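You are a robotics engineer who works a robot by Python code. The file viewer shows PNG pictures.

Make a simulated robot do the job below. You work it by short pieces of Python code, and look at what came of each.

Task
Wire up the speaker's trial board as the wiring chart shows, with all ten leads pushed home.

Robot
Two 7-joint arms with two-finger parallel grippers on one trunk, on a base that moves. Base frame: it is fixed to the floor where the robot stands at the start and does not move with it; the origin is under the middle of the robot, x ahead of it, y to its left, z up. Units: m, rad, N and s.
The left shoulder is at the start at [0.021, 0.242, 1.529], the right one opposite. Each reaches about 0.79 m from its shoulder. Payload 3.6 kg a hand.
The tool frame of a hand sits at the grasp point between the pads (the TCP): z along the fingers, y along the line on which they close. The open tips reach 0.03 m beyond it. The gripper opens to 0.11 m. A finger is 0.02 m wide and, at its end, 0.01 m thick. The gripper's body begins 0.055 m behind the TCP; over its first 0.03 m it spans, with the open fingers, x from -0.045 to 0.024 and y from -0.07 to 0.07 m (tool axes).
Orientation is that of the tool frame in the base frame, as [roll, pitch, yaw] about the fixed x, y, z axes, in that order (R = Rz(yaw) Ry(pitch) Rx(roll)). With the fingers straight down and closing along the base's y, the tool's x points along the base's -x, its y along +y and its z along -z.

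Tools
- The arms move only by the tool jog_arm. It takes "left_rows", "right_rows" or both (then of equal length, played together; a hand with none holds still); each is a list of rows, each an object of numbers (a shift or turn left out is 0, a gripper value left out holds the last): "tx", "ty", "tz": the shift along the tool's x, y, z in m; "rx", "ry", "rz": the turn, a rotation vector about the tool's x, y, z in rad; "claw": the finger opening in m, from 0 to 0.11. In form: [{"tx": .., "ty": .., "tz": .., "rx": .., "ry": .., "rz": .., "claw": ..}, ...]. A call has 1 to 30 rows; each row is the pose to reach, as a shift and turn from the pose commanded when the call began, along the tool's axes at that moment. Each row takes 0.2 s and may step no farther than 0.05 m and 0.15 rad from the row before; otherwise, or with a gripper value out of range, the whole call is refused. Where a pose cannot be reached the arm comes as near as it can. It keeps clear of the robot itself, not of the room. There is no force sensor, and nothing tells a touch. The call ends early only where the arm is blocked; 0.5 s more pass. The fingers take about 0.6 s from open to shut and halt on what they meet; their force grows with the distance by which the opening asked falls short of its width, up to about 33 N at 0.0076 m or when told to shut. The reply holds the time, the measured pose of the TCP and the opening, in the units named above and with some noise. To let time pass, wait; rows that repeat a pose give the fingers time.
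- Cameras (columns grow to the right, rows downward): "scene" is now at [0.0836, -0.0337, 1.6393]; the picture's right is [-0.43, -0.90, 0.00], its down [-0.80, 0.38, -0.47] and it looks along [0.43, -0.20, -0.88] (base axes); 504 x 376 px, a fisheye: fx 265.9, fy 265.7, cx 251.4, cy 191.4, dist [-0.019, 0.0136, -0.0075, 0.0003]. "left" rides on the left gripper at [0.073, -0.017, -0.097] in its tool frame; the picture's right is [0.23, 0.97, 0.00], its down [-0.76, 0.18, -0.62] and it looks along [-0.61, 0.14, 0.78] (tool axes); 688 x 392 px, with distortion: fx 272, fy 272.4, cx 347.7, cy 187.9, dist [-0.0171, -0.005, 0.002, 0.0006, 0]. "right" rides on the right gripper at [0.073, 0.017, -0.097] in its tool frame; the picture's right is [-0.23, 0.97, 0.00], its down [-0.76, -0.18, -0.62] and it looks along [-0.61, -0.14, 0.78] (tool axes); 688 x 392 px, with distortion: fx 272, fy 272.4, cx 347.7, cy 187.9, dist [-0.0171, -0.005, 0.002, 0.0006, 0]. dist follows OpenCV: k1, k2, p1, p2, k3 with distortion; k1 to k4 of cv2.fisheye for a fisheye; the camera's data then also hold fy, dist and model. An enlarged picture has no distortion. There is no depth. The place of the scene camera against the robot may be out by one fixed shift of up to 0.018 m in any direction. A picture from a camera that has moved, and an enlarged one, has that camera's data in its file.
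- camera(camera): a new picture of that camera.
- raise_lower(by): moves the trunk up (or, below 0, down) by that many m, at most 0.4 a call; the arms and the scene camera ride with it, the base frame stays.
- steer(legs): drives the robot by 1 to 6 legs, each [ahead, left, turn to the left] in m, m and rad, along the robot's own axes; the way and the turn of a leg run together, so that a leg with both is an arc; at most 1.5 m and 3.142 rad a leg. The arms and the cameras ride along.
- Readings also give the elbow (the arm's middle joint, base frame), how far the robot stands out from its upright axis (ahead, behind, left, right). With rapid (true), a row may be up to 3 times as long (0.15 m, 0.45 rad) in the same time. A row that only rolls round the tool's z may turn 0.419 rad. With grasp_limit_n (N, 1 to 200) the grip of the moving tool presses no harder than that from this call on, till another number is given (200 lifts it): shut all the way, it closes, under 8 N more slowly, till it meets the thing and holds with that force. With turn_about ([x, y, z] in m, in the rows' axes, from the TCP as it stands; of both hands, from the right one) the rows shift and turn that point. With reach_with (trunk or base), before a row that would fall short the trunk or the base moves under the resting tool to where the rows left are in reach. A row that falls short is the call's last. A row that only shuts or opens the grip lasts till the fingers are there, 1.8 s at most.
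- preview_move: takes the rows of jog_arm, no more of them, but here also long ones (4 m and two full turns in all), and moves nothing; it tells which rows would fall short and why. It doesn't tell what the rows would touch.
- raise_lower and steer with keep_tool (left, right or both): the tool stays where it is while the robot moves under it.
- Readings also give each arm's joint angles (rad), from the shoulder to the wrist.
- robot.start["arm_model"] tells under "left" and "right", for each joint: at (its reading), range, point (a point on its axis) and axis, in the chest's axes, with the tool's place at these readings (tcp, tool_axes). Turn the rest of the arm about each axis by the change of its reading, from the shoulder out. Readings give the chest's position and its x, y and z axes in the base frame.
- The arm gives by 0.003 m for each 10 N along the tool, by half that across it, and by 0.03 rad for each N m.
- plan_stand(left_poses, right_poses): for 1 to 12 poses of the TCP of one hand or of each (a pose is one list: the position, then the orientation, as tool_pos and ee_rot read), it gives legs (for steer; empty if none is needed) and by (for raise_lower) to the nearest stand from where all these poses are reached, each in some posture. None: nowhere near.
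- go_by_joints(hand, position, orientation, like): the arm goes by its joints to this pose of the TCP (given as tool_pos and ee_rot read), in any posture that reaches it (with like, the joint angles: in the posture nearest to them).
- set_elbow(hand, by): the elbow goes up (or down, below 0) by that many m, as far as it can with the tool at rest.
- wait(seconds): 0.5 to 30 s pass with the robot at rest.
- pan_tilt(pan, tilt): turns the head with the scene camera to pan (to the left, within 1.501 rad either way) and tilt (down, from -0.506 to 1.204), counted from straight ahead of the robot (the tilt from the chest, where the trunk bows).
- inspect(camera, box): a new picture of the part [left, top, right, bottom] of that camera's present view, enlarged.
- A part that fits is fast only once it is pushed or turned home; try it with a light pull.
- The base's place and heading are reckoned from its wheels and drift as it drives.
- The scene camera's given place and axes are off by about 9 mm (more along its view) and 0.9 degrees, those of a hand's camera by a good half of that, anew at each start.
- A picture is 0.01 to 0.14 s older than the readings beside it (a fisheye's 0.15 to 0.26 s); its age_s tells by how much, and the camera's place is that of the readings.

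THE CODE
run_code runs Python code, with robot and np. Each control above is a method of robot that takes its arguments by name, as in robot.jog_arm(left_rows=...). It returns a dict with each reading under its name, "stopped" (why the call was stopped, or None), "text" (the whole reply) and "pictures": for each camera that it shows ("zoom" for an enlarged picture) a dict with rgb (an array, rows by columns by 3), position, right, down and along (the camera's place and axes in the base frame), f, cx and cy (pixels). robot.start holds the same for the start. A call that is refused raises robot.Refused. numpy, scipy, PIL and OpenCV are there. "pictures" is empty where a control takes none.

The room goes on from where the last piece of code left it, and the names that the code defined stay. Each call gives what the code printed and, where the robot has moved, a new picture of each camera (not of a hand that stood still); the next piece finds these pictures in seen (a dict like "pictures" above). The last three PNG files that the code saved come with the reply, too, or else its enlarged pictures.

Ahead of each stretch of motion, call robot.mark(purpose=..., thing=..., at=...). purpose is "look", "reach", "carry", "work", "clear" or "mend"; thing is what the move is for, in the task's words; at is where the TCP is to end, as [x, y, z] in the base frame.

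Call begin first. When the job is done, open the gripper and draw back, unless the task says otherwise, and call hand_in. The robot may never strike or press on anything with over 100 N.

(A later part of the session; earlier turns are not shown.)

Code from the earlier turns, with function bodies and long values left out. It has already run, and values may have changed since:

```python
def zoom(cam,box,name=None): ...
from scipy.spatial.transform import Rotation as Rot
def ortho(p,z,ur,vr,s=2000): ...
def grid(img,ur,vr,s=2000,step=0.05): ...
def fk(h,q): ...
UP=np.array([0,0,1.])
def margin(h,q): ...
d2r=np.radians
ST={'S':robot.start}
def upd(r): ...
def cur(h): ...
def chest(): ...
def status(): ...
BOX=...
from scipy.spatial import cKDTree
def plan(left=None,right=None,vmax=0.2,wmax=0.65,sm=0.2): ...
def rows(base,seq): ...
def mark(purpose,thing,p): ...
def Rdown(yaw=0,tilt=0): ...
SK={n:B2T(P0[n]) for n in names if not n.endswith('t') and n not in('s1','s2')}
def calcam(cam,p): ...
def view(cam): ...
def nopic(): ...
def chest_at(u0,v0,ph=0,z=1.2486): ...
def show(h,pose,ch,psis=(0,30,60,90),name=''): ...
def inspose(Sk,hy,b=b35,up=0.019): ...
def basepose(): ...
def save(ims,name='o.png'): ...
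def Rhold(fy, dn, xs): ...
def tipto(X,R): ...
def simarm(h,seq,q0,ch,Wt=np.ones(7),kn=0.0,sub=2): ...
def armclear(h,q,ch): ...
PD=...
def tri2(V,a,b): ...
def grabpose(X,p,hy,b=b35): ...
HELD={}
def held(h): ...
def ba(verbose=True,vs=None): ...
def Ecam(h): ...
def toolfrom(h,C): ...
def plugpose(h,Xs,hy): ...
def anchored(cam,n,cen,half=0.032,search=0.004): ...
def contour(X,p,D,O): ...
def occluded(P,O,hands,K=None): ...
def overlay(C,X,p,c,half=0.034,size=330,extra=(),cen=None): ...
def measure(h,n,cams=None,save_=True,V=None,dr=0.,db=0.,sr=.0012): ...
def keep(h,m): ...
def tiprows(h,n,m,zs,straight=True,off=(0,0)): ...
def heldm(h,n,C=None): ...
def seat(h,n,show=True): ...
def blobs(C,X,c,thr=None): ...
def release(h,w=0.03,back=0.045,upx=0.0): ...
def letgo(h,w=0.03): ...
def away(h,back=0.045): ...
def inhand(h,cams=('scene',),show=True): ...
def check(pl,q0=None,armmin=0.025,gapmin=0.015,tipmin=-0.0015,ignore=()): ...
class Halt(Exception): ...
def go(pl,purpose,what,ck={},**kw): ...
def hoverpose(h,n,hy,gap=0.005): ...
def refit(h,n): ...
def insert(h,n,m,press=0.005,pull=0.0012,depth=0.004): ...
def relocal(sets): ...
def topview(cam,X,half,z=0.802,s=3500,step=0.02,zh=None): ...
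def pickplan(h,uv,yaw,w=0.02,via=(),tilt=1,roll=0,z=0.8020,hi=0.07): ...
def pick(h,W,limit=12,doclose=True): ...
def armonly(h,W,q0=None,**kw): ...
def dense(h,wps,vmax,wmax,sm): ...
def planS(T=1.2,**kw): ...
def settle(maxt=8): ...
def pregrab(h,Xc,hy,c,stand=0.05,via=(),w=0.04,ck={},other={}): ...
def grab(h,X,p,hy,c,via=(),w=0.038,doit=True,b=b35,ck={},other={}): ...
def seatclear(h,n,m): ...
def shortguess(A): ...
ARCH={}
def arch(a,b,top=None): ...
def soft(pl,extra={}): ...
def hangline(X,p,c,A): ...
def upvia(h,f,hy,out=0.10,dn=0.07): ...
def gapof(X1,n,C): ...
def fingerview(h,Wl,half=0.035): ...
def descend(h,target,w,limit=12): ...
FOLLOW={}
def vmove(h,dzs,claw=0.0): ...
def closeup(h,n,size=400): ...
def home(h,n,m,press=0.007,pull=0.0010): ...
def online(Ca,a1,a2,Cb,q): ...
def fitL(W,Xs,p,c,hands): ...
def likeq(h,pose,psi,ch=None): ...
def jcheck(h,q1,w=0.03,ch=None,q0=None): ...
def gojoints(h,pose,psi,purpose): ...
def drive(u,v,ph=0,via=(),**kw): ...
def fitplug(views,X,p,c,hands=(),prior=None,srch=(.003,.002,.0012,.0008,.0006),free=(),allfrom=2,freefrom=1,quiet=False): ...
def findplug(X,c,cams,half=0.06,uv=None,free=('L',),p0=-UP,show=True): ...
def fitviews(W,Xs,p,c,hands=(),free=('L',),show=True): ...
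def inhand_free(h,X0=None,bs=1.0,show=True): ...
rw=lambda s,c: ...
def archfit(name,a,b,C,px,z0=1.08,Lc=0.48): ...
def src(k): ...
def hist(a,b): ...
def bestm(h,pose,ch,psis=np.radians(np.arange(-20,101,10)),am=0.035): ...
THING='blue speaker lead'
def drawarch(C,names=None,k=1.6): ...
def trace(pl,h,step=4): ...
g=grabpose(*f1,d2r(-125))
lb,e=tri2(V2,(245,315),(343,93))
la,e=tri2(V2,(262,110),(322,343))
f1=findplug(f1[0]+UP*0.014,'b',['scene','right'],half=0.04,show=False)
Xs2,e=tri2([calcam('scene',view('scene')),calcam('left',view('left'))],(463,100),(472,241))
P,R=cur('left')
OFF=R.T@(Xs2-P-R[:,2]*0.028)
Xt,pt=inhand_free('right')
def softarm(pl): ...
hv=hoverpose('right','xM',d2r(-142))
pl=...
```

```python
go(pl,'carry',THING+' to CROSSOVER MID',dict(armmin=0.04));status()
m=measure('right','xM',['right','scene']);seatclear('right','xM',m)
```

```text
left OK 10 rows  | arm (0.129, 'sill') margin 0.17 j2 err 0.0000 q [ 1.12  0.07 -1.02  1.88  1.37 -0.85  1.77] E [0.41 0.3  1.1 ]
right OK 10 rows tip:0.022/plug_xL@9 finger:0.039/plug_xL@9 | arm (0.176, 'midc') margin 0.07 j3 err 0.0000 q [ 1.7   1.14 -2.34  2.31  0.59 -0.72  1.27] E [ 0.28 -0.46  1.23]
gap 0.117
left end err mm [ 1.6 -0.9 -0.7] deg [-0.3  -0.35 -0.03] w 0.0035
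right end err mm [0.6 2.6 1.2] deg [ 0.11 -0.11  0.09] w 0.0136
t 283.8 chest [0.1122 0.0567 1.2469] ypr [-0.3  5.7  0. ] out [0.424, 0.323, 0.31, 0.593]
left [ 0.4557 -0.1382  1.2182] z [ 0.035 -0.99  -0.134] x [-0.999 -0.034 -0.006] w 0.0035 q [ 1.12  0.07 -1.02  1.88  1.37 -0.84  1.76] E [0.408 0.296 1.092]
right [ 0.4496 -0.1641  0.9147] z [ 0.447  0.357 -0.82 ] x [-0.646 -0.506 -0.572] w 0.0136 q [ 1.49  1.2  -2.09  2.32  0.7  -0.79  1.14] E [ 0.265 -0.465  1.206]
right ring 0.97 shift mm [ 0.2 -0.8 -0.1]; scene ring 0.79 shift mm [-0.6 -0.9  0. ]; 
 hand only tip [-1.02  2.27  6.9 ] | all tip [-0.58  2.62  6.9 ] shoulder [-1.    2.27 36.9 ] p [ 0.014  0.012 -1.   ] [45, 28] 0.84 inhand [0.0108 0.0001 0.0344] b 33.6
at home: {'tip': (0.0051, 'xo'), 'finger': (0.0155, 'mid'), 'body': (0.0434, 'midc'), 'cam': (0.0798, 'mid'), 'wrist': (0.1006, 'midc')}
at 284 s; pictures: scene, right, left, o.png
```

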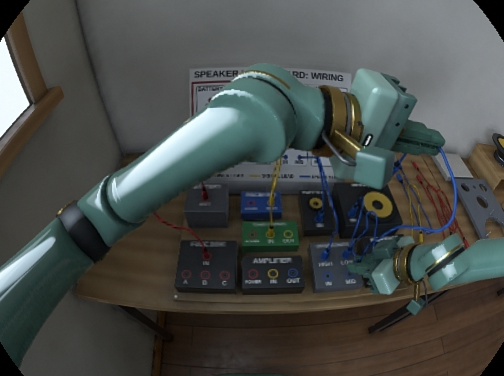

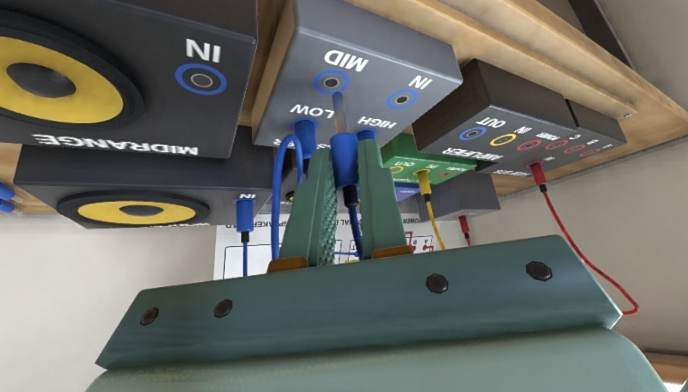

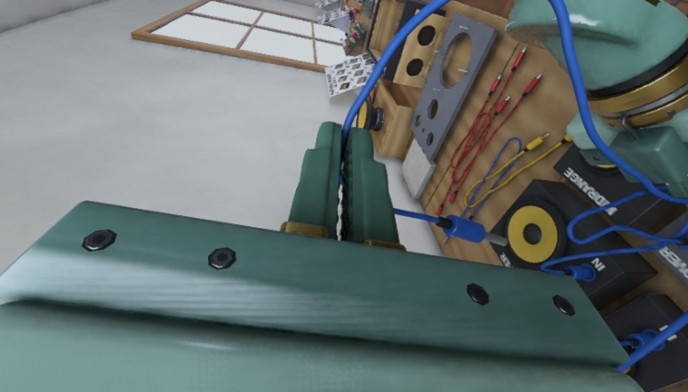

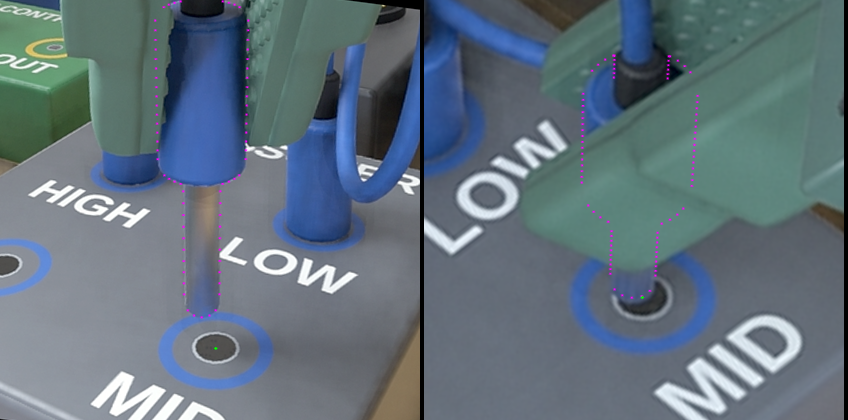

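```python
FOLLOW['left']=[0,0,-0.018]
insert('right','xM',m)
```

```text
right ring 0.87 shift mm [-1.7 -0.6  1.6]; 
 entered: tip [-0.4  -0.45 -4.21] slip [0.04 0.05 0.09]
right ring 0.59 shift mm [-0.8 -0.9  0. ]; 
 pressed: gap -0.17 slip [0.09 0.01 0.14]
right ring 0.59 shift mm [-2.9 -2.2  0. ]; 
 pulled: gap -0.17
xM HOME
at 288 s; pictures: scene, right, left, o.png
```

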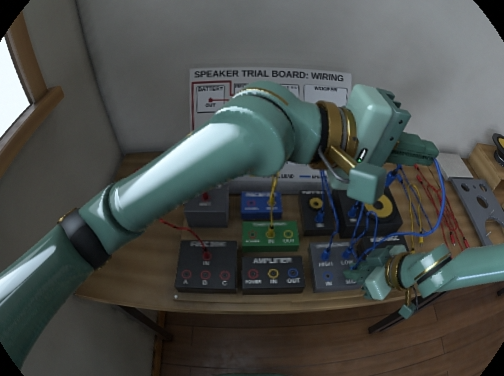

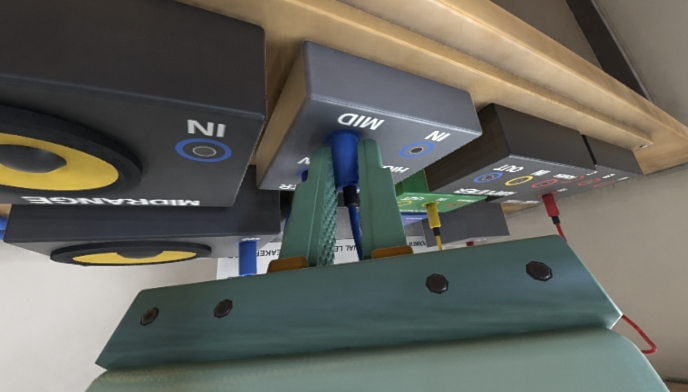

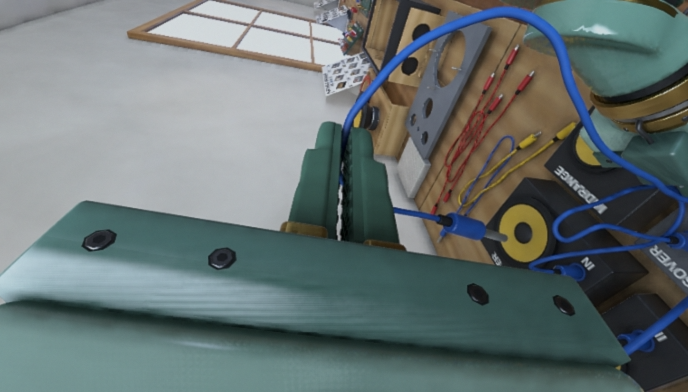

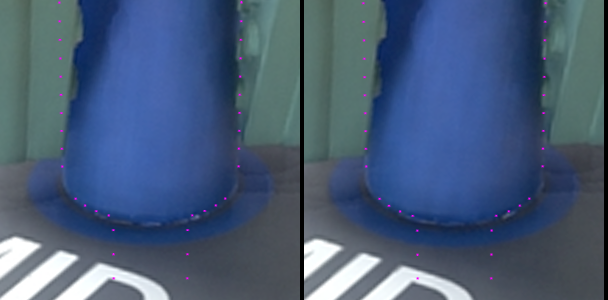

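```python
Cs=calcam('scene',view('scene'));Cl=calcam('left',view('left'))
def curve2(Ca,pa,Cb,pb,n=24):
    """3D curve from a polyline in each of two views (ordered alike)"""
    def dens(p,n):
        p=np.array(p,float);s=np.r_[0,np.cumsum(np.linalg.norm(np.diff(p,axis=0),axis=1))];t=np.linspace(0,s[-1],n);return np.c_[np.interp(t,s,p[:,0]),np.interp(t,s,p[:,1])]
    A,B=dens(pa,n),dens(pb,150);out=[]
    for i,a in enumerate(A):
        c=[tri2([Ca,Cb],a,b) for b in B];j=int(np.argmin([x[1]+0.004*abs(j_/150-i/n) for j_,x in enumerate(c)]));out.append(np.r_[c[j][0],c[j][1]])
    return np.array(out)
LS=curve2(Cs,[(438,160),(445,190),(444,212),(436,226),(405,230),(378,237)],Cl,[(347,130),(380,80),(430,36),(500,12),(545,28),(572,75),(592,125),(640,168),(686,190)],14);print(LS.round(3))
f2=findplug([0.50,-0.15,1.10],'b',['scene','left'],half=0.05)
```

```text
[[ 0.452 -0.177  1.192  0.   ]
 [ 0.438 -0.175  1.188  0.   ]
 [ 0.425 -0.173  1.184  0.   ]
 [ 0.417 -0.178  1.176  0.   ]
 [ 0.405 -0.175  1.17   0.   ]
 [ 0.399 -0.178  1.159  0.   ]
 [ 0.392 -0.175  1.15   0.   ]
 [ 0.387 -0.171  1.139  0.   ]
 [ 0.387 -0.155  1.138  0.   ]
 [ 0.393 -0.147  1.127  0.   ]
 [ 0.403 -0.145  1.11   0.   ]
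 [ 0.418 -0.149  1.081  0.   ]
 [ 0.423 -0.141  1.067  0.   ]
 [ 0.427 -0.131  1.055  0.   ]]
{'L': 28.2}
plug [ 0.5155 -0.165   1.0788] [ 0.212  0.03  -0.977] [54, 85] 0.78 ray gap 0.9 mm
at 288 s; pictures: o.png
```

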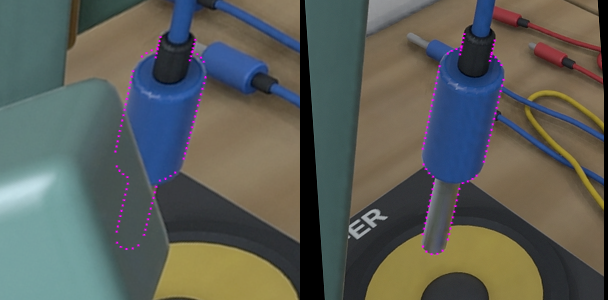

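```python
ST['wright']=0.03
strand=np.r_[LS[:,:3],np.linspace(LS[-1,:3],SK['xM']+[0,0,0.04],10)]
for hy,bb in[(-95,35),(-80,35),(-95,44),(-80,44),(-70,40)]:
    g=grabpose(*f2,d2r(hy),d2r(bb));ap=g[1][:,2]*[1,1,0.4];ap/=np.linalg.norm(ap)
    via=away('right',0.055)+[(*inspose([0.45,-0.27,0.985],d2r(-112)),0.036)]
    pl=plan(right=via+[(g[0]-ap*0.05,g[1],0.036),(*g,0.036,0.6)]);print(hy,bb);check(pl,ignore=['xM']);soft({'right':pl['right'][4:]},{'strand':strand,'hang':hangline(*f2,'b','left')[:14]})
ST['wright']=0
```

```text
-95 35
right OK 16 rows tip:0.005/xo@0 finger:0.015/mid@0 | arm (0.145, 'midc') margin 0.17 j4 err 0.0000 q [ 2.04  1.27 -1.94  2.1   2.27 -1.04 -0.61] E [ 0.24 -0.48  1.28]
gap 0.011
right soft {'woo-xL': '0.019@0', 'strand': '0.008@11', 'hang': '0.015@8'}
-80 35
right OK 17 rows tip:0.005/xo@0 finger:0.015/mid@0 | arm (0.145, 'midc') margin 0.17 j4 err 0.0000 q [ 2.03  1.19 -1.93  1.98  2.47 -1.21 -0.87] E [ 0.27 -0.47  1.28]
gap 0.016
right soft {'tw-xH': '0.039@12', 'woo-xL': '0.019@0', 'strand': '0.014@12', 'hang': '0.015@9'}
-95 44
right OK 16 rows tip:0.005/xo@0 finger:0.015/mid@0 | arm (0.145, 'midc') margin 0.17 j4 err 0.0000 q [ 2.    1.32 -1.97  2.06  2.45 -0.94 -0.88] E [ 0.23 -0.48  1.27]
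gap 0.023
right soft {'woo-xL': '0.018@0', 'strand': '0.019@11', 'hang': '0.016@8'}
-80 44
right OK 17 rows tip:0.005/xo@0 finger:0.015/mid@0 | arm (0.145, 'midc') margin 0.16 j5 err 0.0000 q [ 1.98  1.21 -1.94  1.91  2.65 -1.17 -1.08] E [ 0.26 -0.47  1.28]
gap 0.029
right soft {'tw-xH': '0.039@12', 'woo-xL': '0.021@0', 'strand': '0.027@12', 'hang': '0.016@9'}
-70 40
right OK 19 rows tip:0.005/xo@0 finger:0.015/mid@0 | arm (0.145, 'midc') margin 0.14 j5 err 0.0000 q [ 1.99  1.14 -1.92  1.86  2.66 -1.33 -1.1 ] E [ 0.28 -0.46  1.28]
gap 0.026
right soft {'tw-xH': '0.036@14', 'woo-xL': '0.018@0', 'strand': '0.026@14', 'hang': '0.015@11'}
at 288 s; pictures: none, as the robot has not moved
```

```python
letgo('right')
g=grabpose(*f2,d2r(-92),d2r(42));ap=g[1][:,2]*[1,1,0.4];ap/=np.linalg.norm(ap)
via=away('right',0.055)+[(*inspose([0.45,-0.27,0.985],d2r(-112)),0.036)]
go(plan(right=via+[(g[0]-ap*0.048,g[1],0.036)]),'reach',THING,dict(ignore=['xM']));status()
f2=findplug(f2[0]-f2[1]*0.014,'b',['right','left'],half=0.04,p0=f2[1])
```

```text
right width 0.0304 t 289.0
right OK 14 rows tip:0.006/xo@0 finger:0.016/mid@0 | arm (0.145, 'midc') margin 0.18 j4 err 0.0000 q [ 2.06  1.4  -1.95  2.01  2.56 -1.17 -0.9 ] E [ 0.21 -0.49  1.27]
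gap 0.060
right end err mm [-1.5  0.7 -0.2] deg [-0.14  0.19 -0.01] w 0.0359
t 292.1 chest [0.1137 0.0564 1.2469] ypr [-0.3  5.7  0. ] out [0.47, 0.323, 0.313, 0.612]
left [ 0.4559 -0.137   1.2006] z [ 0.035 -0.99  -0.134] x [-0.999 -0.034 -0.006] w 0.0035 q [ 1.08  0.08 -1.03  1.88  1.36 -0.82  1.71] E [0.403 0.297 1.086]
right [ 0.4954 -0.2214  1.129 ] z [ 0.174  0.689 -0.704] x [ 0.12  -0.724 -0.679] w 0.0359 q [ 1.96  1.41 -1.83  2.01  2.55 -1.2  -0.87] E [ 0.205 -0.493  1.258]
{'L': 27.72}
plug [ 0.5141 -0.1637  1.0812] [ 0.222  0.017 -0.975] [85, 85] 0.65 ray gap 0.6 mm
at 292 s; pictures: scene, right, o.png
```

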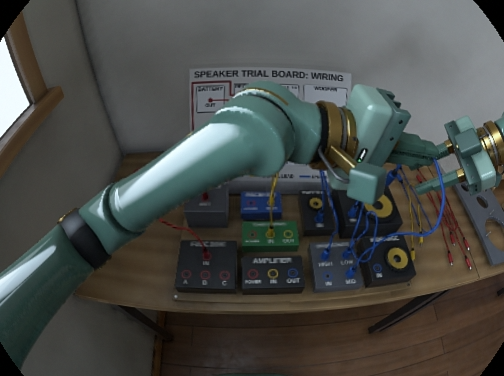

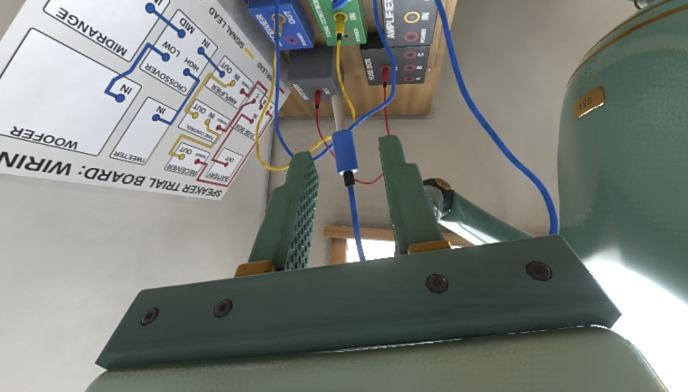

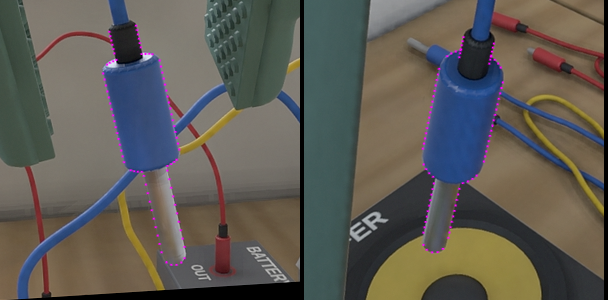

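```python
grab('right',*f2,d2r(-92),'b',w=0.036,b=d2r(42));Xt,pt=inhand_free('right');print(HELD['right'])
save([topview('left',(0.66,-0.50),0.26,s=2000,step=0.05,zh=0.2)],'z1.png')
```

```text
right OK 10 rows  | arm (0.332, 'plug_woo') margin 0.32 j5 err 0.0000 q [ 1.92  1.3  -1.85  2.06  2.4  -1.03 -0.81] E [ 0.24 -0.48  1.27]
gap 0.017
right end err mm [-1.5 -0.9 -0.9] deg [ 0.26 -0.38  0.09] w 0.0132
{'L': 26.42, 'Lp': 30.48}
in hand [ 0.0125 -0.      0.0342] [0.671 0.003 0.741] [55] 0.55 tip corner above shoulder 4.8 mm
{'X': array([ 0.0129, -0.    ,  0.034 ]), 'p': array([0.6691, 0.    , 0.7431]), 'c': 'b'}
at 295 s; pictures: scene, right, o.png, z1.png
```

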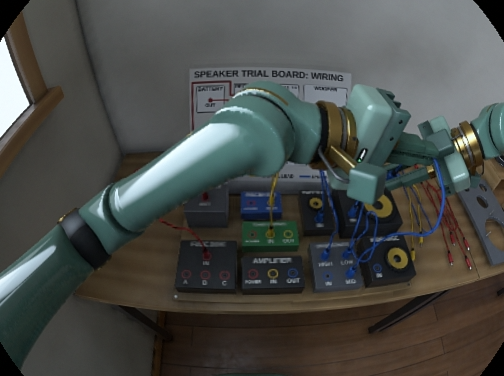

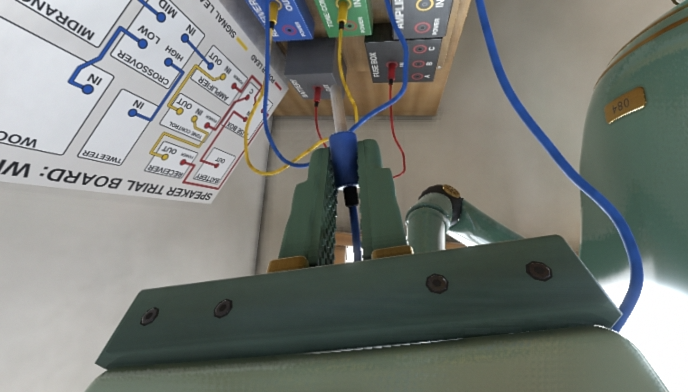

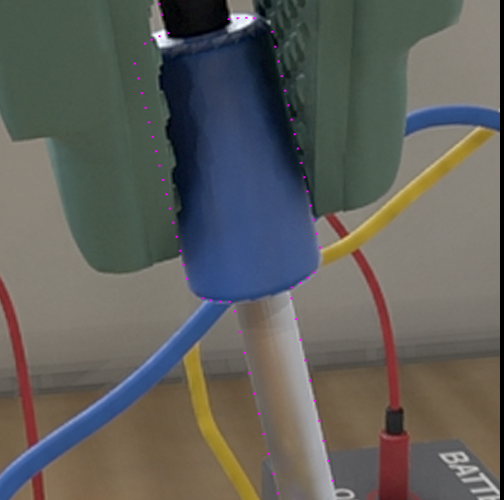

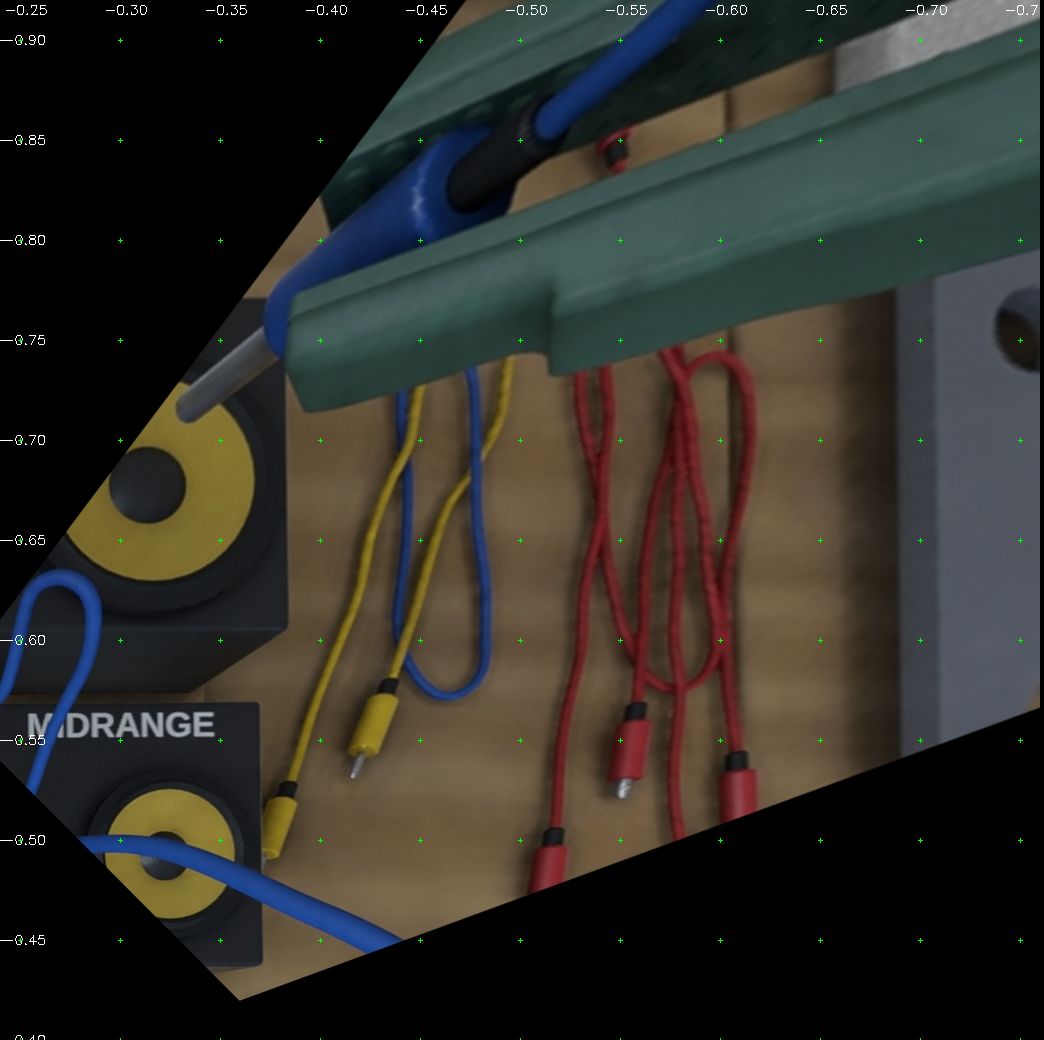

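```python
HELD['right'].update(X=np.array([0.0126,0,0.0341]),p=pt)
PL,RL=cur('left');hv=hoverpose('right','mid',d2r(-103))
letgo('left',0.02)
WL=[(PL-RL[:,2]*0.07,RL,0.02,0.6),(PL+[-0.01,0.13,0.005],Rhold(d2r(-80),d2r(15),-1),0.03)]
pl=plan(left=WL,right=[(*cur('right'),0,0.025),(hv[0]+[0.01,-0.012,0.14],hv[1],0),(hv[0]+[-0.003,-0.008,0.04],hv[1],0),(*hv,0,0.5)],vmax=0.16);soft(pl);softarm(pl)
go(pl,'carry',THING+' to MIDRANGE IN',dict(armmin=0.04));status()
m=measure('right','mid',['right','scene']);seatclear('right','mid',m)
```

```text
left width 0.0208 t 295.9
left soft {}
right soft {'woo-xL': '0.023@15'}
left arm soft {}
right arm soft {}
left BAD 18 rows  | arm (0.022, 'sill') margin 0.24 j4 err 0.0000 q [ 1.1   0.48 -0.93  2.27  1.4  -1.    2.03] E [0.39 0.42 1.1 ]
right OK 18 rows tip:0.039/midc@17 | arm (0.161, 'midc') margin 0.43 j5 err 0.0000 q [ 1.57  1.37 -2.07  1.94  2.35 -0.7  -1.14] E [ 0.22 -0.49  1.22]
gap 0.018
Traceback (most recent call last):
  File "code152", line 6, in <module>
    go(pl,'carry',THING+' to MIDRANGE IN',dict(armmin=0.04));status()
    ~~^^^^^^^^^^^^^^^^^^^^^^^^^^^^^^^^^^^^^^^^^^^^^^^^^^^^^^
  File "code55", line 23, in go
    if not check(pl,**ck): raise Halt('check failed, nothing moved')
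                           ^^^^^^^^^^^^^^^^^^^^^^^^^^^^^^^^^^^^^^^^^
Halt: check failed, nothing moved
at 296 s; pictures: scene, left
```

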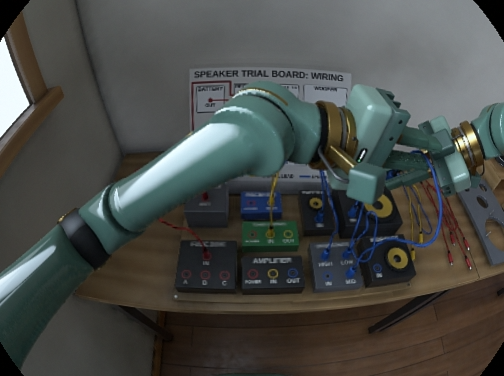

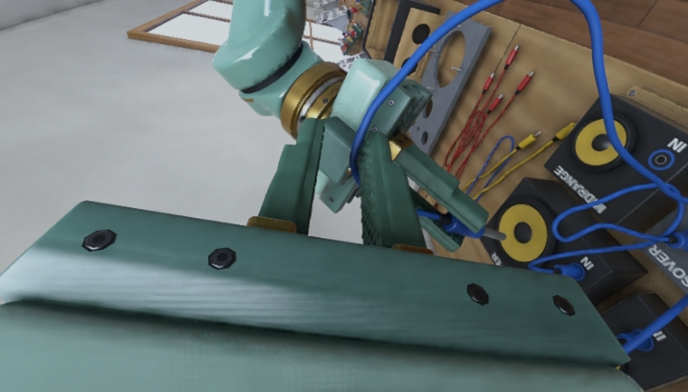

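```python
WL=[(PL-RL[:,2]*0.06,RL,0.02,0.6)]
pl=plan(left=WL,right=[(*cur('right'),0,0.025),(hv[0]+[0.01,-0.012,0.14],hv[1],0),(hv[0]+[-0.003,-0.008,0.04],hv[1],0),(*hv,0,0.5)],vmax=0.16)
# the left hand is to be clear early: it makes its short way in the first rows
n=len(pl['right']);l=plan(left=WL)['left'];pl['left']=l+[l[-1]]*(n-len(l))
def early(pl,h,W,**kw):
    n=len(next(iter(pl.values())));l=plan(**{h:W},**kw)[h];pl={h:l+[l[-1]]*max(0,n-len(l)),**{k:v+[v[-1]]*max(0,len(l)-n) for k,v in pl.items() if k!=h}};return pl
go(pl,'carry',THING+' to MIDRANGE IN',dict(armmin=0.04));status()
m=measure('right','mid',['right','scene']);seatclear('right','mid',m)
```

```text
left OK 18 rows  | arm (0.087, 'sill') margin 0.48 j4 err 0.0000 q [ 1.07  0.26 -0.98  2.04  1.47 -0.84  1.71] E [0.4  0.35 1.09]
right OK 18 rows tip:0.039/midc@17 | arm (0.161, 'midc') margin 0.43 j5 err 0.0000 q [ 1.57  1.37 -2.07  1.94  2.35 -0.7  -1.14] E [ 0.22 -0.49  1.22]
gap 0.019
left end err mm [ 0.6 -1.   0.9] deg [-0. -0.  0.] w 0.0208
right end err mm [ 1.3 -0.8 -0.1] deg [-0.43  0.16  0.03] w 0.0133
t 299.7 chest [0.1138 0.0564 1.2461] ypr [-0.3  5.7  0. ] out [0.433, 0.323, 0.367, 0.61]
left [ 0.4544 -0.0786  1.2096] z [ 0.034 -0.99  -0.134] x [-0.999 -0.033 -0.006] w 0.0208 q [ 1.08  0.26 -0.98  2.04  1.47 -0.83  1.71] E [0.4   0.354 1.087]
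right [ 0.4578 -0.2398  0.9267] z [ 0.152  0.648 -0.747] x [-0.168 -0.727 -0.665] w 0.0133 q [ 1.58  1.37 -2.07  1.94  2.34 -0.71 -1.12] E [ 0.217 -0.489  1.219]
right ring 0.91 shift mm [-1.8  0.4  0.3]; scene ring 0.86 shift mm [-0.6 -0.9  0. ]; 
 hand only tip [ 0.17 -1.35  5.28] | all tip [ 0.13 -1.37  5.32] shoulder [ 0.06 -1.33 35.32] p [ 0.002 -0.001 -1.   ] [47, 44] 0.66 inhand [ 0.013  -0.0001  0.034 ] b 41.6
at home: {'tip': (0.0051, 'mid'), 'finger': (0.012, 'midc'), 'body': (0.0494, 'midc'), 'cam': (0.0442, 'midc'), 'wrist': (0.0844, 'midc')}
at 300 s; pictures: scene, right, left, o.png
```

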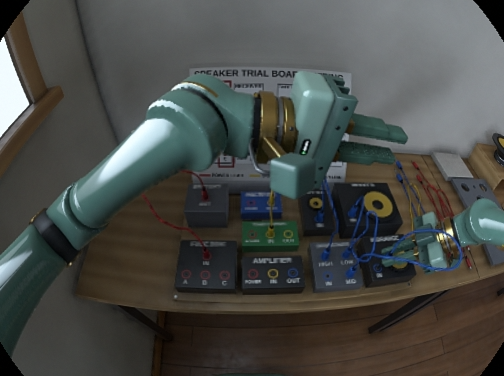

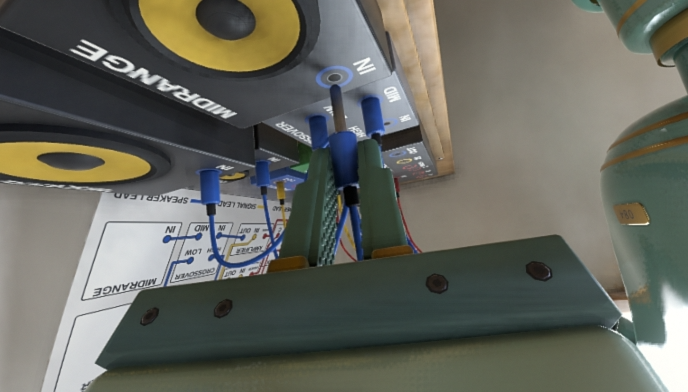

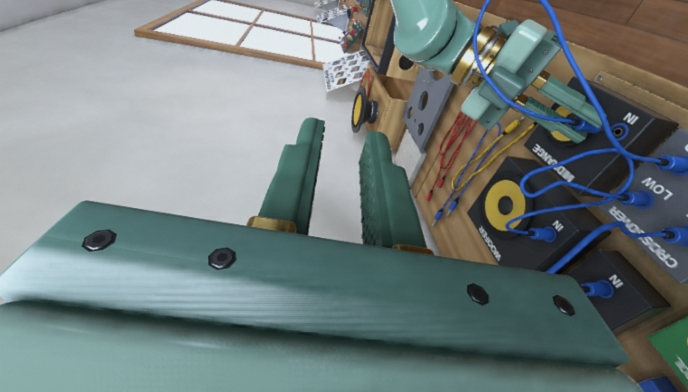

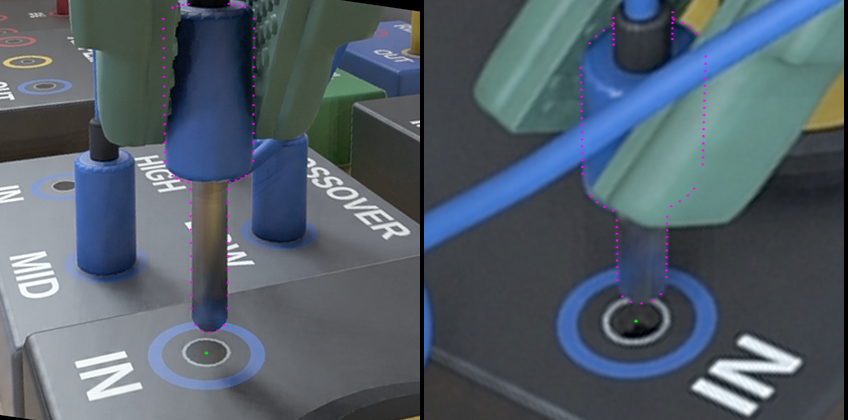

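```python
insert('right','mid',m)
```

```text
right ring 0.87 shift mm [-1.1 -1.1 -0.4]; 
 entered: tip [ 0.2  -0.35 -3.29] slip [0.13 0.13 0.45]
right ring 0.51 shift mm [-0.6  0.9  0. ]; 
 pressed: gap -0.03 slip [0.08 0.19 0.55]
right ring 0.56 shift mm [0.6 0.5 0. ]; 
 pulled: gap 0.02
mid HOME
at 304 s; pictures: scene, right, o.png
```

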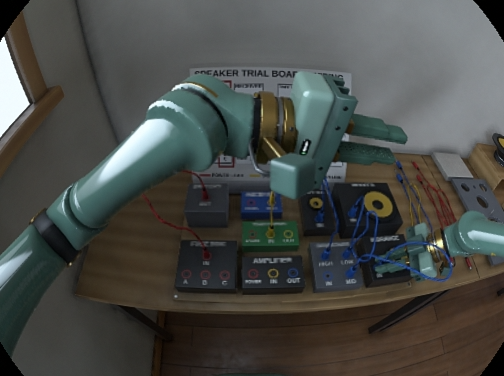

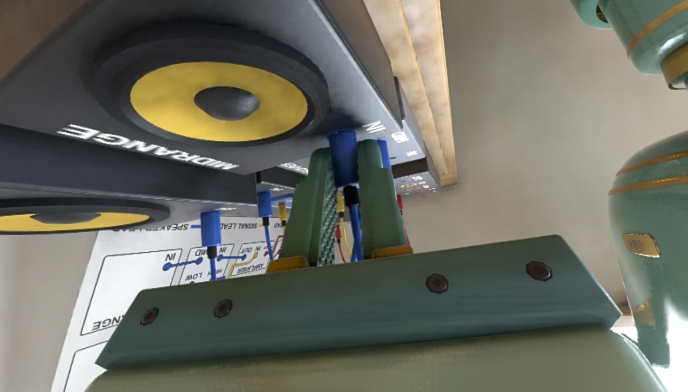

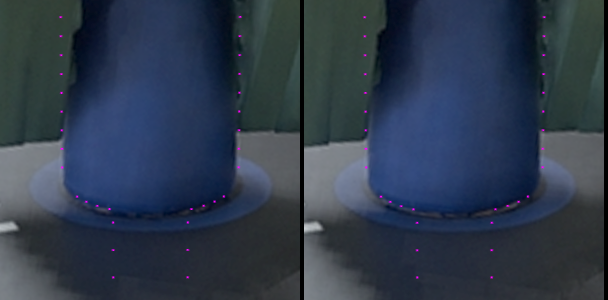

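```python
Za=zoom('scene',[335,205,485,305]);Zb=zoom('left',[420,0,688,200]);save([Za['rgb'],Zb['rgb']],'a.png')
save([topview('scene',(0.70,-0.52),0.2,s=2400,step=0.05,zh=0.17)],'b.png')
```

```text
at 304 s; pictures: a.png, b.png
```

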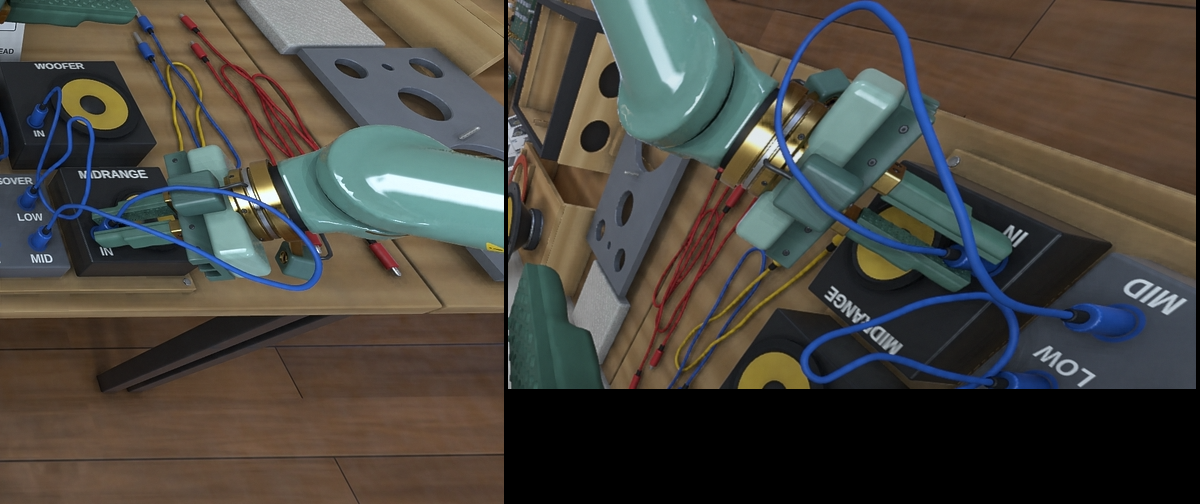

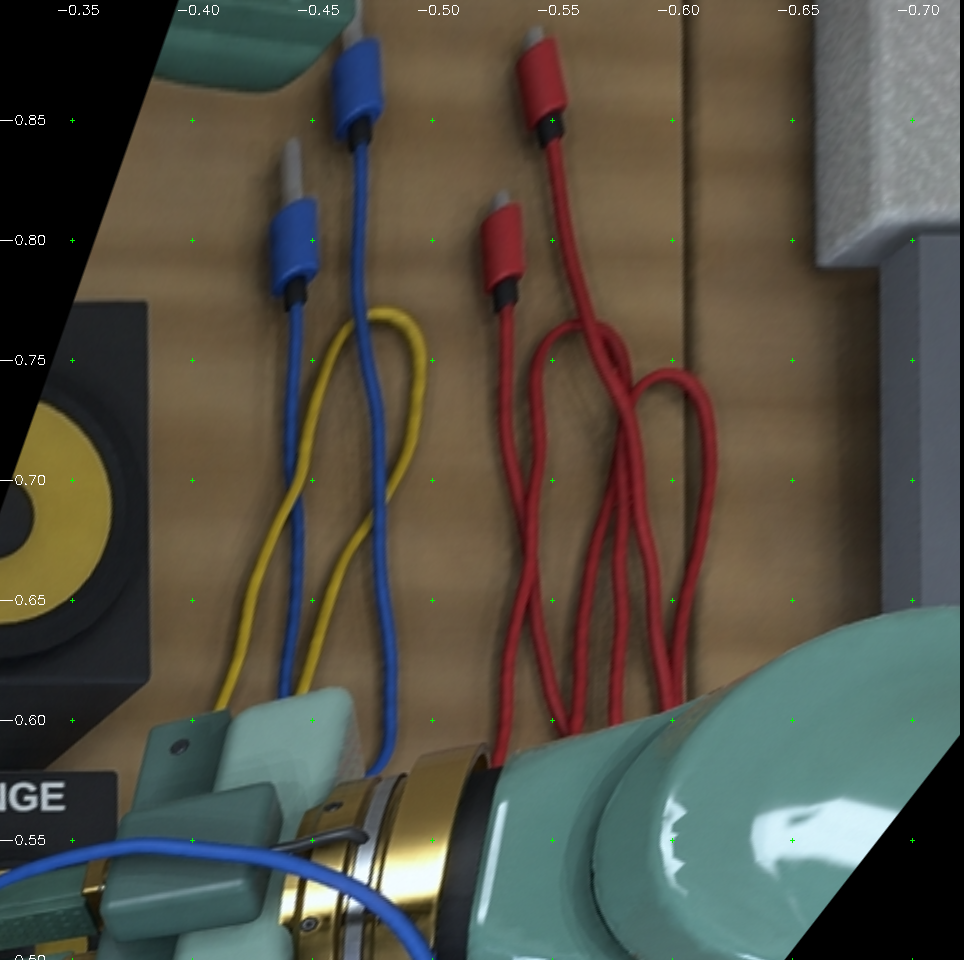

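```python
V2=[calcam('scene',Za),calcam('left',Zb)]
LP=curve2(V2[0],[(112,218),(135,196),(185,188),(250,200),(300,232),(320,265),(300,288),(260,282),(200,255),(140,228),(90,211),(60,212),(47,228)],V2[1],[(440,255),(400,250),(335,225),(285,170),(272,100),(310,30),(358,5),(395,40),(420,130),(452,215),(490,295),(530,312),(560,315)],26);print(LP[::2].round(3))
Zc=zoom('left',[340,0,500,170]);save([Zc['rgb']],'a.png');Cc=calcam('left',Zc)
save([grid(ortho(calcam('left',view('left')),0.8,(0.2,1.0),(-1.6,-0.4),800),(0.2,1.0),(-1.6,-0.4),800,0.1)],'b.png')
```

```text
[[ 0.457 -0.216  0.907  0.001]
 [ 0.457 -0.228  0.958  0.001]
 [ 0.447 -0.248  0.987  0.   ]
 [ 0.435 -0.275  0.995  0.   ]
 [ 0.424 -0.311  0.982  0.   ]
 [ 0.396 -0.313  0.992  0.   ]
 [ 0.366 -0.293  0.997  0.   ]
 [ 0.367 -0.269  0.986  0.   ]
 [ 0.377 -0.239  0.993  0.   ]
 [ 0.393 -0.219  0.987  0.   ]
 [ 0.411 -0.195  0.983  0.   ]
 [ 0.43  -0.172  0.97   0.   ]
 [ 0.454 -0.156  0.927  0.   ]]
at 304 s; pictures: a.png, b.png
```

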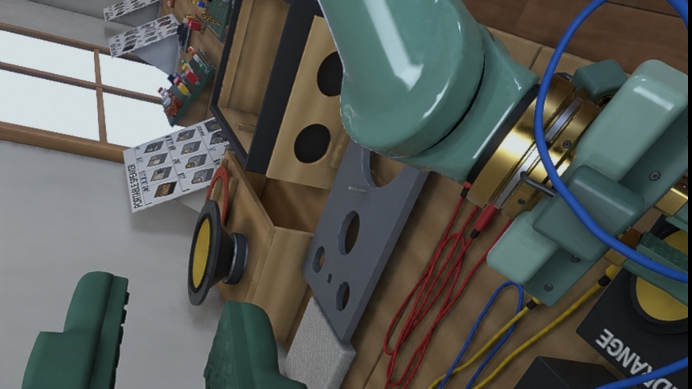

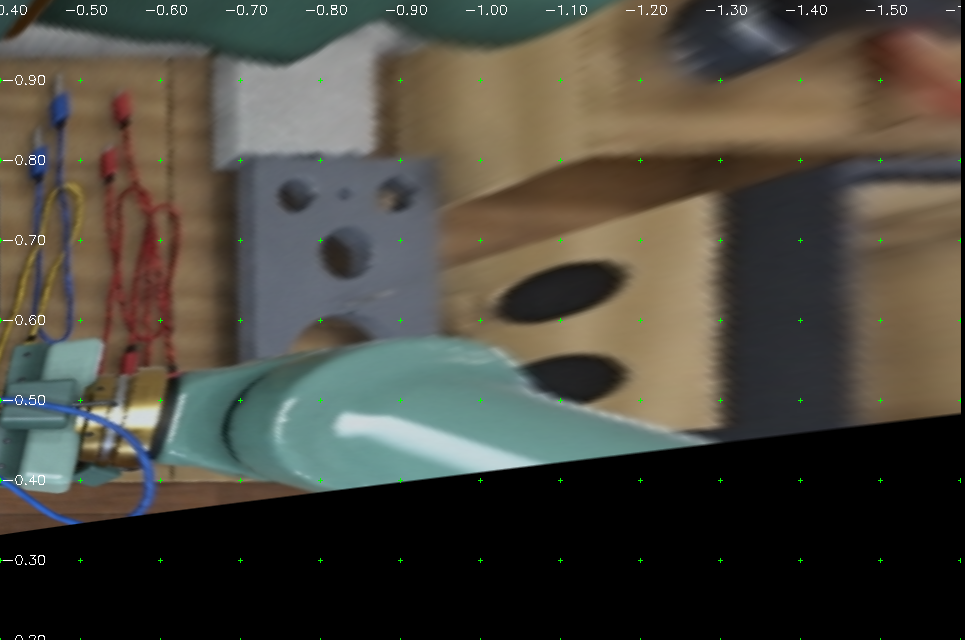

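```python
BOX['cabinet']=((0.42,-1.4,0.8),(0.95,-0.88,0.98));BOX['foam']=((0.78,-0.88,0.8),(0.95,-0.65,0.84))
ST['wright']=0.03
preR=(np.array([0.545,-0.50,0.945]),Rdown(d2r(15),d2r(15)))
P,R=cur('right');WR=[(P+[-0.008,-0.055,0.025],R,0.03,0.7),(P+[0.0,-0.14,0.05],Rot.from_euler('z',d2r(-12)).as_matrix()@R,0.03),(*preR,0.02)]
pl=plan(right=WR);check(pl,ignore=['mid']);trace(pl,'right',3);ST['wright']=0
qR=simarm('right',pl['right'],ST['S']['right_joint angles'],chest())[-1][0]
def simdrive(h,pose,q,b0,b1,n=10):
    for t in np.linspace(0,1,n+1)[1:]:
        ch=chest_at(*(np.array(b0)*(1-t)+np.array(b1)*t));q,E,e=simarm(h,[pose],q,ch)[0]
        if round(t*n)%2==0: print(h,'%.1f'%t,q.round(2),'E',E.round(2),'m %.2f'%margin(h,q).min(),armclear(h,q,ch)[:2],'%.4f'%e)
    return q
b0=basepose()[:2];b1=(0.065,-0.26)
qR1=simdrive('right',preR,qR,b0,b1);qL1=simdrive('left',cur('left'),ST['S']['left_joint angles'],b0,b1)
chn=chest_at(*b1)
show('right',pickplan('right',(0.62,-0.535),-8)[1][:2],chn,(0,20,40,60),'pick')
show('right',tipto([0.63,0.06,1.33],Rhold(d2r(60),0,1)),chn,(0,30,60,90),'present')
for n,hy in(('recP',168),('A',150),('toneP',170),('C',170),('toneO',185),('ampI',170),('ampO',170),('xI',165)): print(n,bestm('left',inspose(SK[n],d2r(hy)),chn))
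```

```text
right OK 17 rows tip:0.004/mid@0 finger:0.011/midc@0 | arm (0.127, 'midc') margin 0.28 j5 err 0.0000 q [ 1.67  1.34 -1.95  1.35  2.04 -1.1  -0.01] E [ 0.23 -0.48  1.23]
gap 0.232
0 [ 0.46 -0.22  0.87] [ 1.45  1.31 -2.04  1.86  2.4  -0.63 -1.27] E [ 0.23 -0.48  1.21] m0.47
3 [ 0.46 -0.26  0.89] [ 1.48  1.42 -2.01  1.83  2.49 -0.77 -1.32] E [ 0.2  -0.49  1.22] m0.37
6 [ 0.47 -0.36  0.92] [ 1.53  1.56 -1.96  1.7   2.58 -0.92 -1.24] E [ 0.16 -0.5   1.23] m0.28
9 [ 0.5  -0.42  0.92] [ 1.58  1.53 -1.93  1.62  2.33 -0.92 -0.76] E [ 0.17 -0.5   1.23] m0.54
12 [ 0.53 -0.47  0.92] [ 1.64  1.43 -1.93  1.48  2.1  -1.01 -0.25] E [ 0.2  -0.49  1.23] m0.63
15 [ 0.55 -0.5   0.92] [ 1.67  1.34 -1.95  1.35  2.04 -1.1  -0.02] E [ 0.23 -0.48  1.23] m0.61
16 [ 0.55 -0.5   0.92] [ 1.67  1.34 -1.95  1.35  2.04 -1.1  -0.01] E [ 0.23 -0.48  1.23] m0.61
right 0.2 [ 1.69  1.33 -1.98  1.56  1.88 -1.08  0.25] E [ 0.23 -0.54  1.24] m 0.58 (0.274, 'wooc') 0.0000
right 0.4 [ 1.71  1.27 -2.    1.71  1.76 -1.08  0.51] E [ 0.25 -0.6   1.24] m 0.56 (0.274, 'wooc') 0.0000
right 0.6 [ 1.71  1.17 -2.01  1.82  1.66 -1.1   0.76] E [ 0.27 -0.65  1.24] m 0.55 (0.274, 'wooc') 0.0000
right 0.8 [ 1.71  1.04 -2.02  1.89  1.59 -1.13  0.99] E [ 0.3  -0.69  1.24] m 0.55 (0.274, 'wooc') 0.0000
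right 1.0 [ 1.71  0.88 -2.01  1.91  1.55 -1.17  1.2 ] E [ 0.34 -0.73  1.24] m 0.55 (0.255, 'cabinet') 0.0000
left 0.2 [ 1.04  0.45 -0.91  2.13  1.67 -0.82  1.58] E [0.38 0.35 1.09] m 0.38 (0.089, 'sill') 0.0000
left 0.4 [ 0.97  0.64 -0.8   2.19  1.91 -0.84  1.41] E [0.34 0.34 1.09] m 0.32 (0.096, 'sill') 0.0000
left 0.6 [ 0.87  0.81 -0.65  2.21  2.2  -0.91  1.22] E [0.3  0.32 1.1 ] m 0.31 (0.113, 'sill') 0.0000
left 0.8 [ 0.75  0.95 -0.48  2.17  2.48 -1.04  1.06] E [0.26 0.29 1.11] m 0.34 (0.14, 'sill') 0.0000
left 1.0 [ 0.61  1.08 -0.31  2.09  2.74 -1.19  0.92] E [0.22 0.25 1.13] m 0.13 (0.176, 'sill') 0.0000
pick right
   psi   0 m 0.42 [0.73 0.04 0.05 1.07 2.45 2.07 2.52] E [ 0.33 -0.52  1.01]
   psi   0 m 0.44 [ 0.73  0.04  0.05  1.07  0.71 -2.07  0.78] E [ 0.33 -0.52  1.01]
   psi  20 m 0.08 [ 0.74  0.21 -0.26  1.07  2.78  2.03  2.72] E [ 0.33 -0.56  1.02]
   psi  20 m 0.61 [ 0.74  0.21 -0.26  1.07  1.   -2.03  0.94] E [ 0.33 -0.56  1.02]
   psi  40 m 0.77 [ 0.82  0.37 -0.59  1.07  1.24 -1.91  1.04] E [ 0.33 -0.6   1.04]
   psi  60 m 0.89 [ 0.95  0.49 -0.94  1.07  1.44 -1.73  1.09] E [ 0.35 -0.63  1.07]
present right
   psi  60 m 0.05 [ 1.54 -0.35 -1.02  1.01 -2.57  0.52 -1.33] E [ 0.4  -0.37  1.22]
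   psi  60 m 0.05 [ 1.54 -0.35 -1.02  1.01  0.84 -0.52  2.08] E [ 0.4  -0.37  1.22]
   psi  90 m 0.14 [ 1.77 -0.26 -1.41  1.01 -2.61  0.33 -0.7 ] E [ 0.41 -0.39  1.28]
   psi  90 m 0.14 [ 1.77 -0.26 -1.41  1.01  0.7  -0.33  2.61] E [ 0.41 -0.39  1.28]
recP 1.06@60[-20..100]
A 0.72@20[-20..100]
toneP 0.64@20[-20..100]
C 0.39@0[-20..100]
toneO 0.59@20[-20..100]
ampI 0.25@0[-20..100]
ampO 0.23@-10[-20..100]
xI 0.26@-10[-20..100]
at 304 s; pictures: none, as the robot has not moved
```

```python
b1=(0.065,-0.17);chn=chest_at(*b1)
show('right',tipto([0.63,0.06,1.33],Rhold(d2r(70),0,1)),chn,(30,60,90),'present')
print([(n,bestm('left',inspose(SK[n],d2r(hy)),chn)) for n,hy in(('recP',168),('A',150),('toneP',170),('C',170),('toneO',185),('ampI',170),('ampO',170),('xI',165))])
letgo('right')
THING='red power lead'
go(plan(right=WR),'reach',THING,dict(ignore=['mid']));status();nopic()
```

```text
present right
   psi  30 m 0.15 [ 1.27 -0.25 -0.6   1.28 -2.32  0.91 -2.11] E [ 0.41 -0.32  1.15]
   psi  30 m 0.15 [ 1.27 -0.25 -0.6   1.28  1.3  -0.91  1.51] E [ 0.41 -0.32  1.15]
   psi  60 m 0.36 [ 1.49 -0.04 -1.01  1.28 -1.98  0.55 -1.81] E [ 0.43 -0.37  1.21]
   psi  60 m 0.36 [ 1.49 -0.04 -1.01  1.28  1.45 -0.55  1.62] E [ 0.43 -0.37  1.21]
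   psi  90 m 0.46 [ 1.77  0.06 -1.44  1.28 -1.58  0.18 -1.6 ] E [ 0.43 -0.4   1.28]
   psi  90 m 0.46 [ 1.77  0.06 -1.44  1.28  1.66 -0.18  1.64] E [ 0.43 -0.4   1.28]
[('recP', '1.00@60[-20..100]'), ('A', '0.49@10[-20..100]'), ('toneP', '0.59@20[-20..100]'), ('C', '0.27@0[-20..100]'), ('toneO', '0.66@30[-20..100]'), ('ampI', '0.24@-10[-20..100]'), ('ampO', '0.27@-10[-20..100]'), ('xI', '0.38@0[-20..100]')]
right width 0.0305 t 304.6
right OK 17 rows tip:0.005/midc@2 finger:0.012/midc@0 | arm (0.128, 'midc') margin 0.28 j5 err 0.0000 q [ 1.67  1.33 -1.96  1.35  2.04 -1.1  -0.01] E [ 0.23 -0.48  1.23]
gap 0.232
right end err mm [ 1.5 -0.1 -1.4] deg [-0.06  0.33 -0.07] w 0.0206
t 308.5 chest [0.1116 0.0561 1.248 ] ypr [-0.3  5.6  0. ] out [0.504, 0.323, 0.367, 0.621]
left [ 0.4536 -0.0784  1.2095] z [ 0.031 -0.991 -0.133] x [-1.    -0.03  -0.004] w 0.0208 q [ 1.08  0.26 -0.98  2.03  1.47 -0.83  1.7 ] E [0.398 0.354 1.086]
right [ 0.5465 -0.5001  0.9436] z [ 0.244  0.066 -0.967] x [-0.935 -0.249 -0.253] w 0.0206 q [ 1.63  1.33 -1.92  1.34  2.04 -1.11 -0.01] E [ 0.232 -0.479  1.231]
at 309 s; pictures: scene, right, n.png
```

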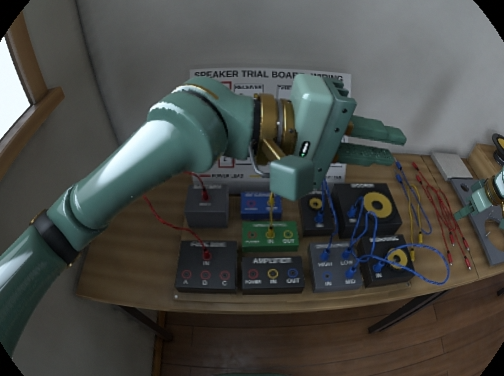

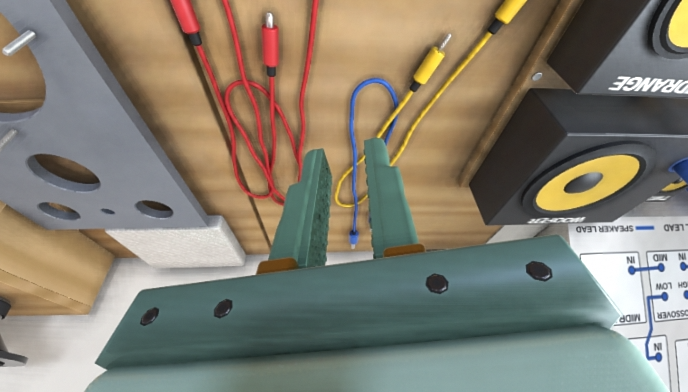

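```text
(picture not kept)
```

```python
mark('reach',THING,cur('right')[0]);drive(0.065,-0.17,keep_tool='both');status()
relocal({'scene':['A','B','C','ampP','ampI','ampO','xI','toneO','toneP','recP']});nopic()
```

```text
base [ 0.061 -0.168 -0.003]
t 313.8 chest [ 0.0989 -0.1698  1.2469] ypr [-0.2  5.7 -0. ] out [0.514, 0.319, 0.552, 0.578]
left [ 0.4545 -0.0764  1.2096] z [ 0.033 -0.991 -0.133] x [-0.999 -0.032 -0.004] w 0.0208 q [ 0.81  0.89 -0.55  2.18  2.36 -0.99  1.13] E [0.273 0.305 1.104]
right [ 0.5449 -0.4994  0.9456] z [ 0.244  0.065 -0.968] x [-0.935 -0.25  -0.252] w 0.0206 q [ 1.74  1.08 -2.04  1.84  1.64 -1.11  0.88] E [ 0.286 -0.68   1.244]
scene {'A': (-1.3, 4.5), 'B': (-1.2, 4.6), 'C': (-1.1, 4.6), 'ampP': (-1.0, 4.7), 'ampI': (-0.9, 4.8), 'ampO': (-0.9, 4.8), 'xI': (-0.7, 4.9), 'toneO': (-0.8, 5.1), 'toneP': (-1.0, 4.9), 'recP': (-1.1, 5.1)}
rms 0.53 fingers 0.33 [0.0098 0.001  0.0302] {'scene': [-5.0, -4.6, 8.6, -1.9, 1.3, -1.3], 'right': [-0.5, -4.4, -3.6, 4.5, 7.7, -11.8], 'left': [3.6, 3.8, 5.6, 4.6, -6.7, -1.3]} stand [-0.2913 -0.0016  0.0046 -0.     -0.     -0.    ]
at 314 s; pictures: scene, n.png
```

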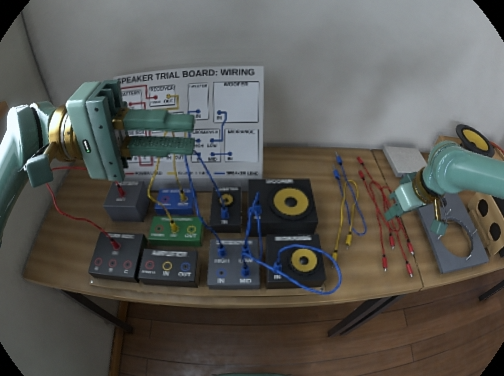

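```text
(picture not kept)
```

```python
status()
def lift_gamma(im,g=0.8): return (255*(im/255.)**g).astype(np.uint8)
a=topview('right',(0.63,-0.56),0.15,s=3600,zh=0.075)[:,250:830];b=topview('scene',(0.63,-0.56),0.2,s=2700,zh=0.16)[:,250:830];save([a,b])
```

```text
t 313.8 chest [ 0.0996 -0.1744  1.2469] ypr [-0.3  5.7 -0. ] out [0.514, 0.319, 0.552, 0.578]
left [ 0.4554 -0.0816  1.2097] z [ 0.031 -0.991 -0.133] x [-1.    -0.031 -0.004] w 0.0208 q [ 0.81  0.89 -0.55  2.18  2.36 -0.99  1.13] E [0.275 0.3   1.104]
right [ 0.5451 -0.5048  0.9456] z [ 0.244  0.064 -0.968] x [-0.935 -0.248 -0.252] w 0.0206 q [ 1.74  1.08 -2.04  1.84  1.64 -1.11  0.88] E [ 0.286 -0.685  1.244]
at 314 s; pictures: o.png
```

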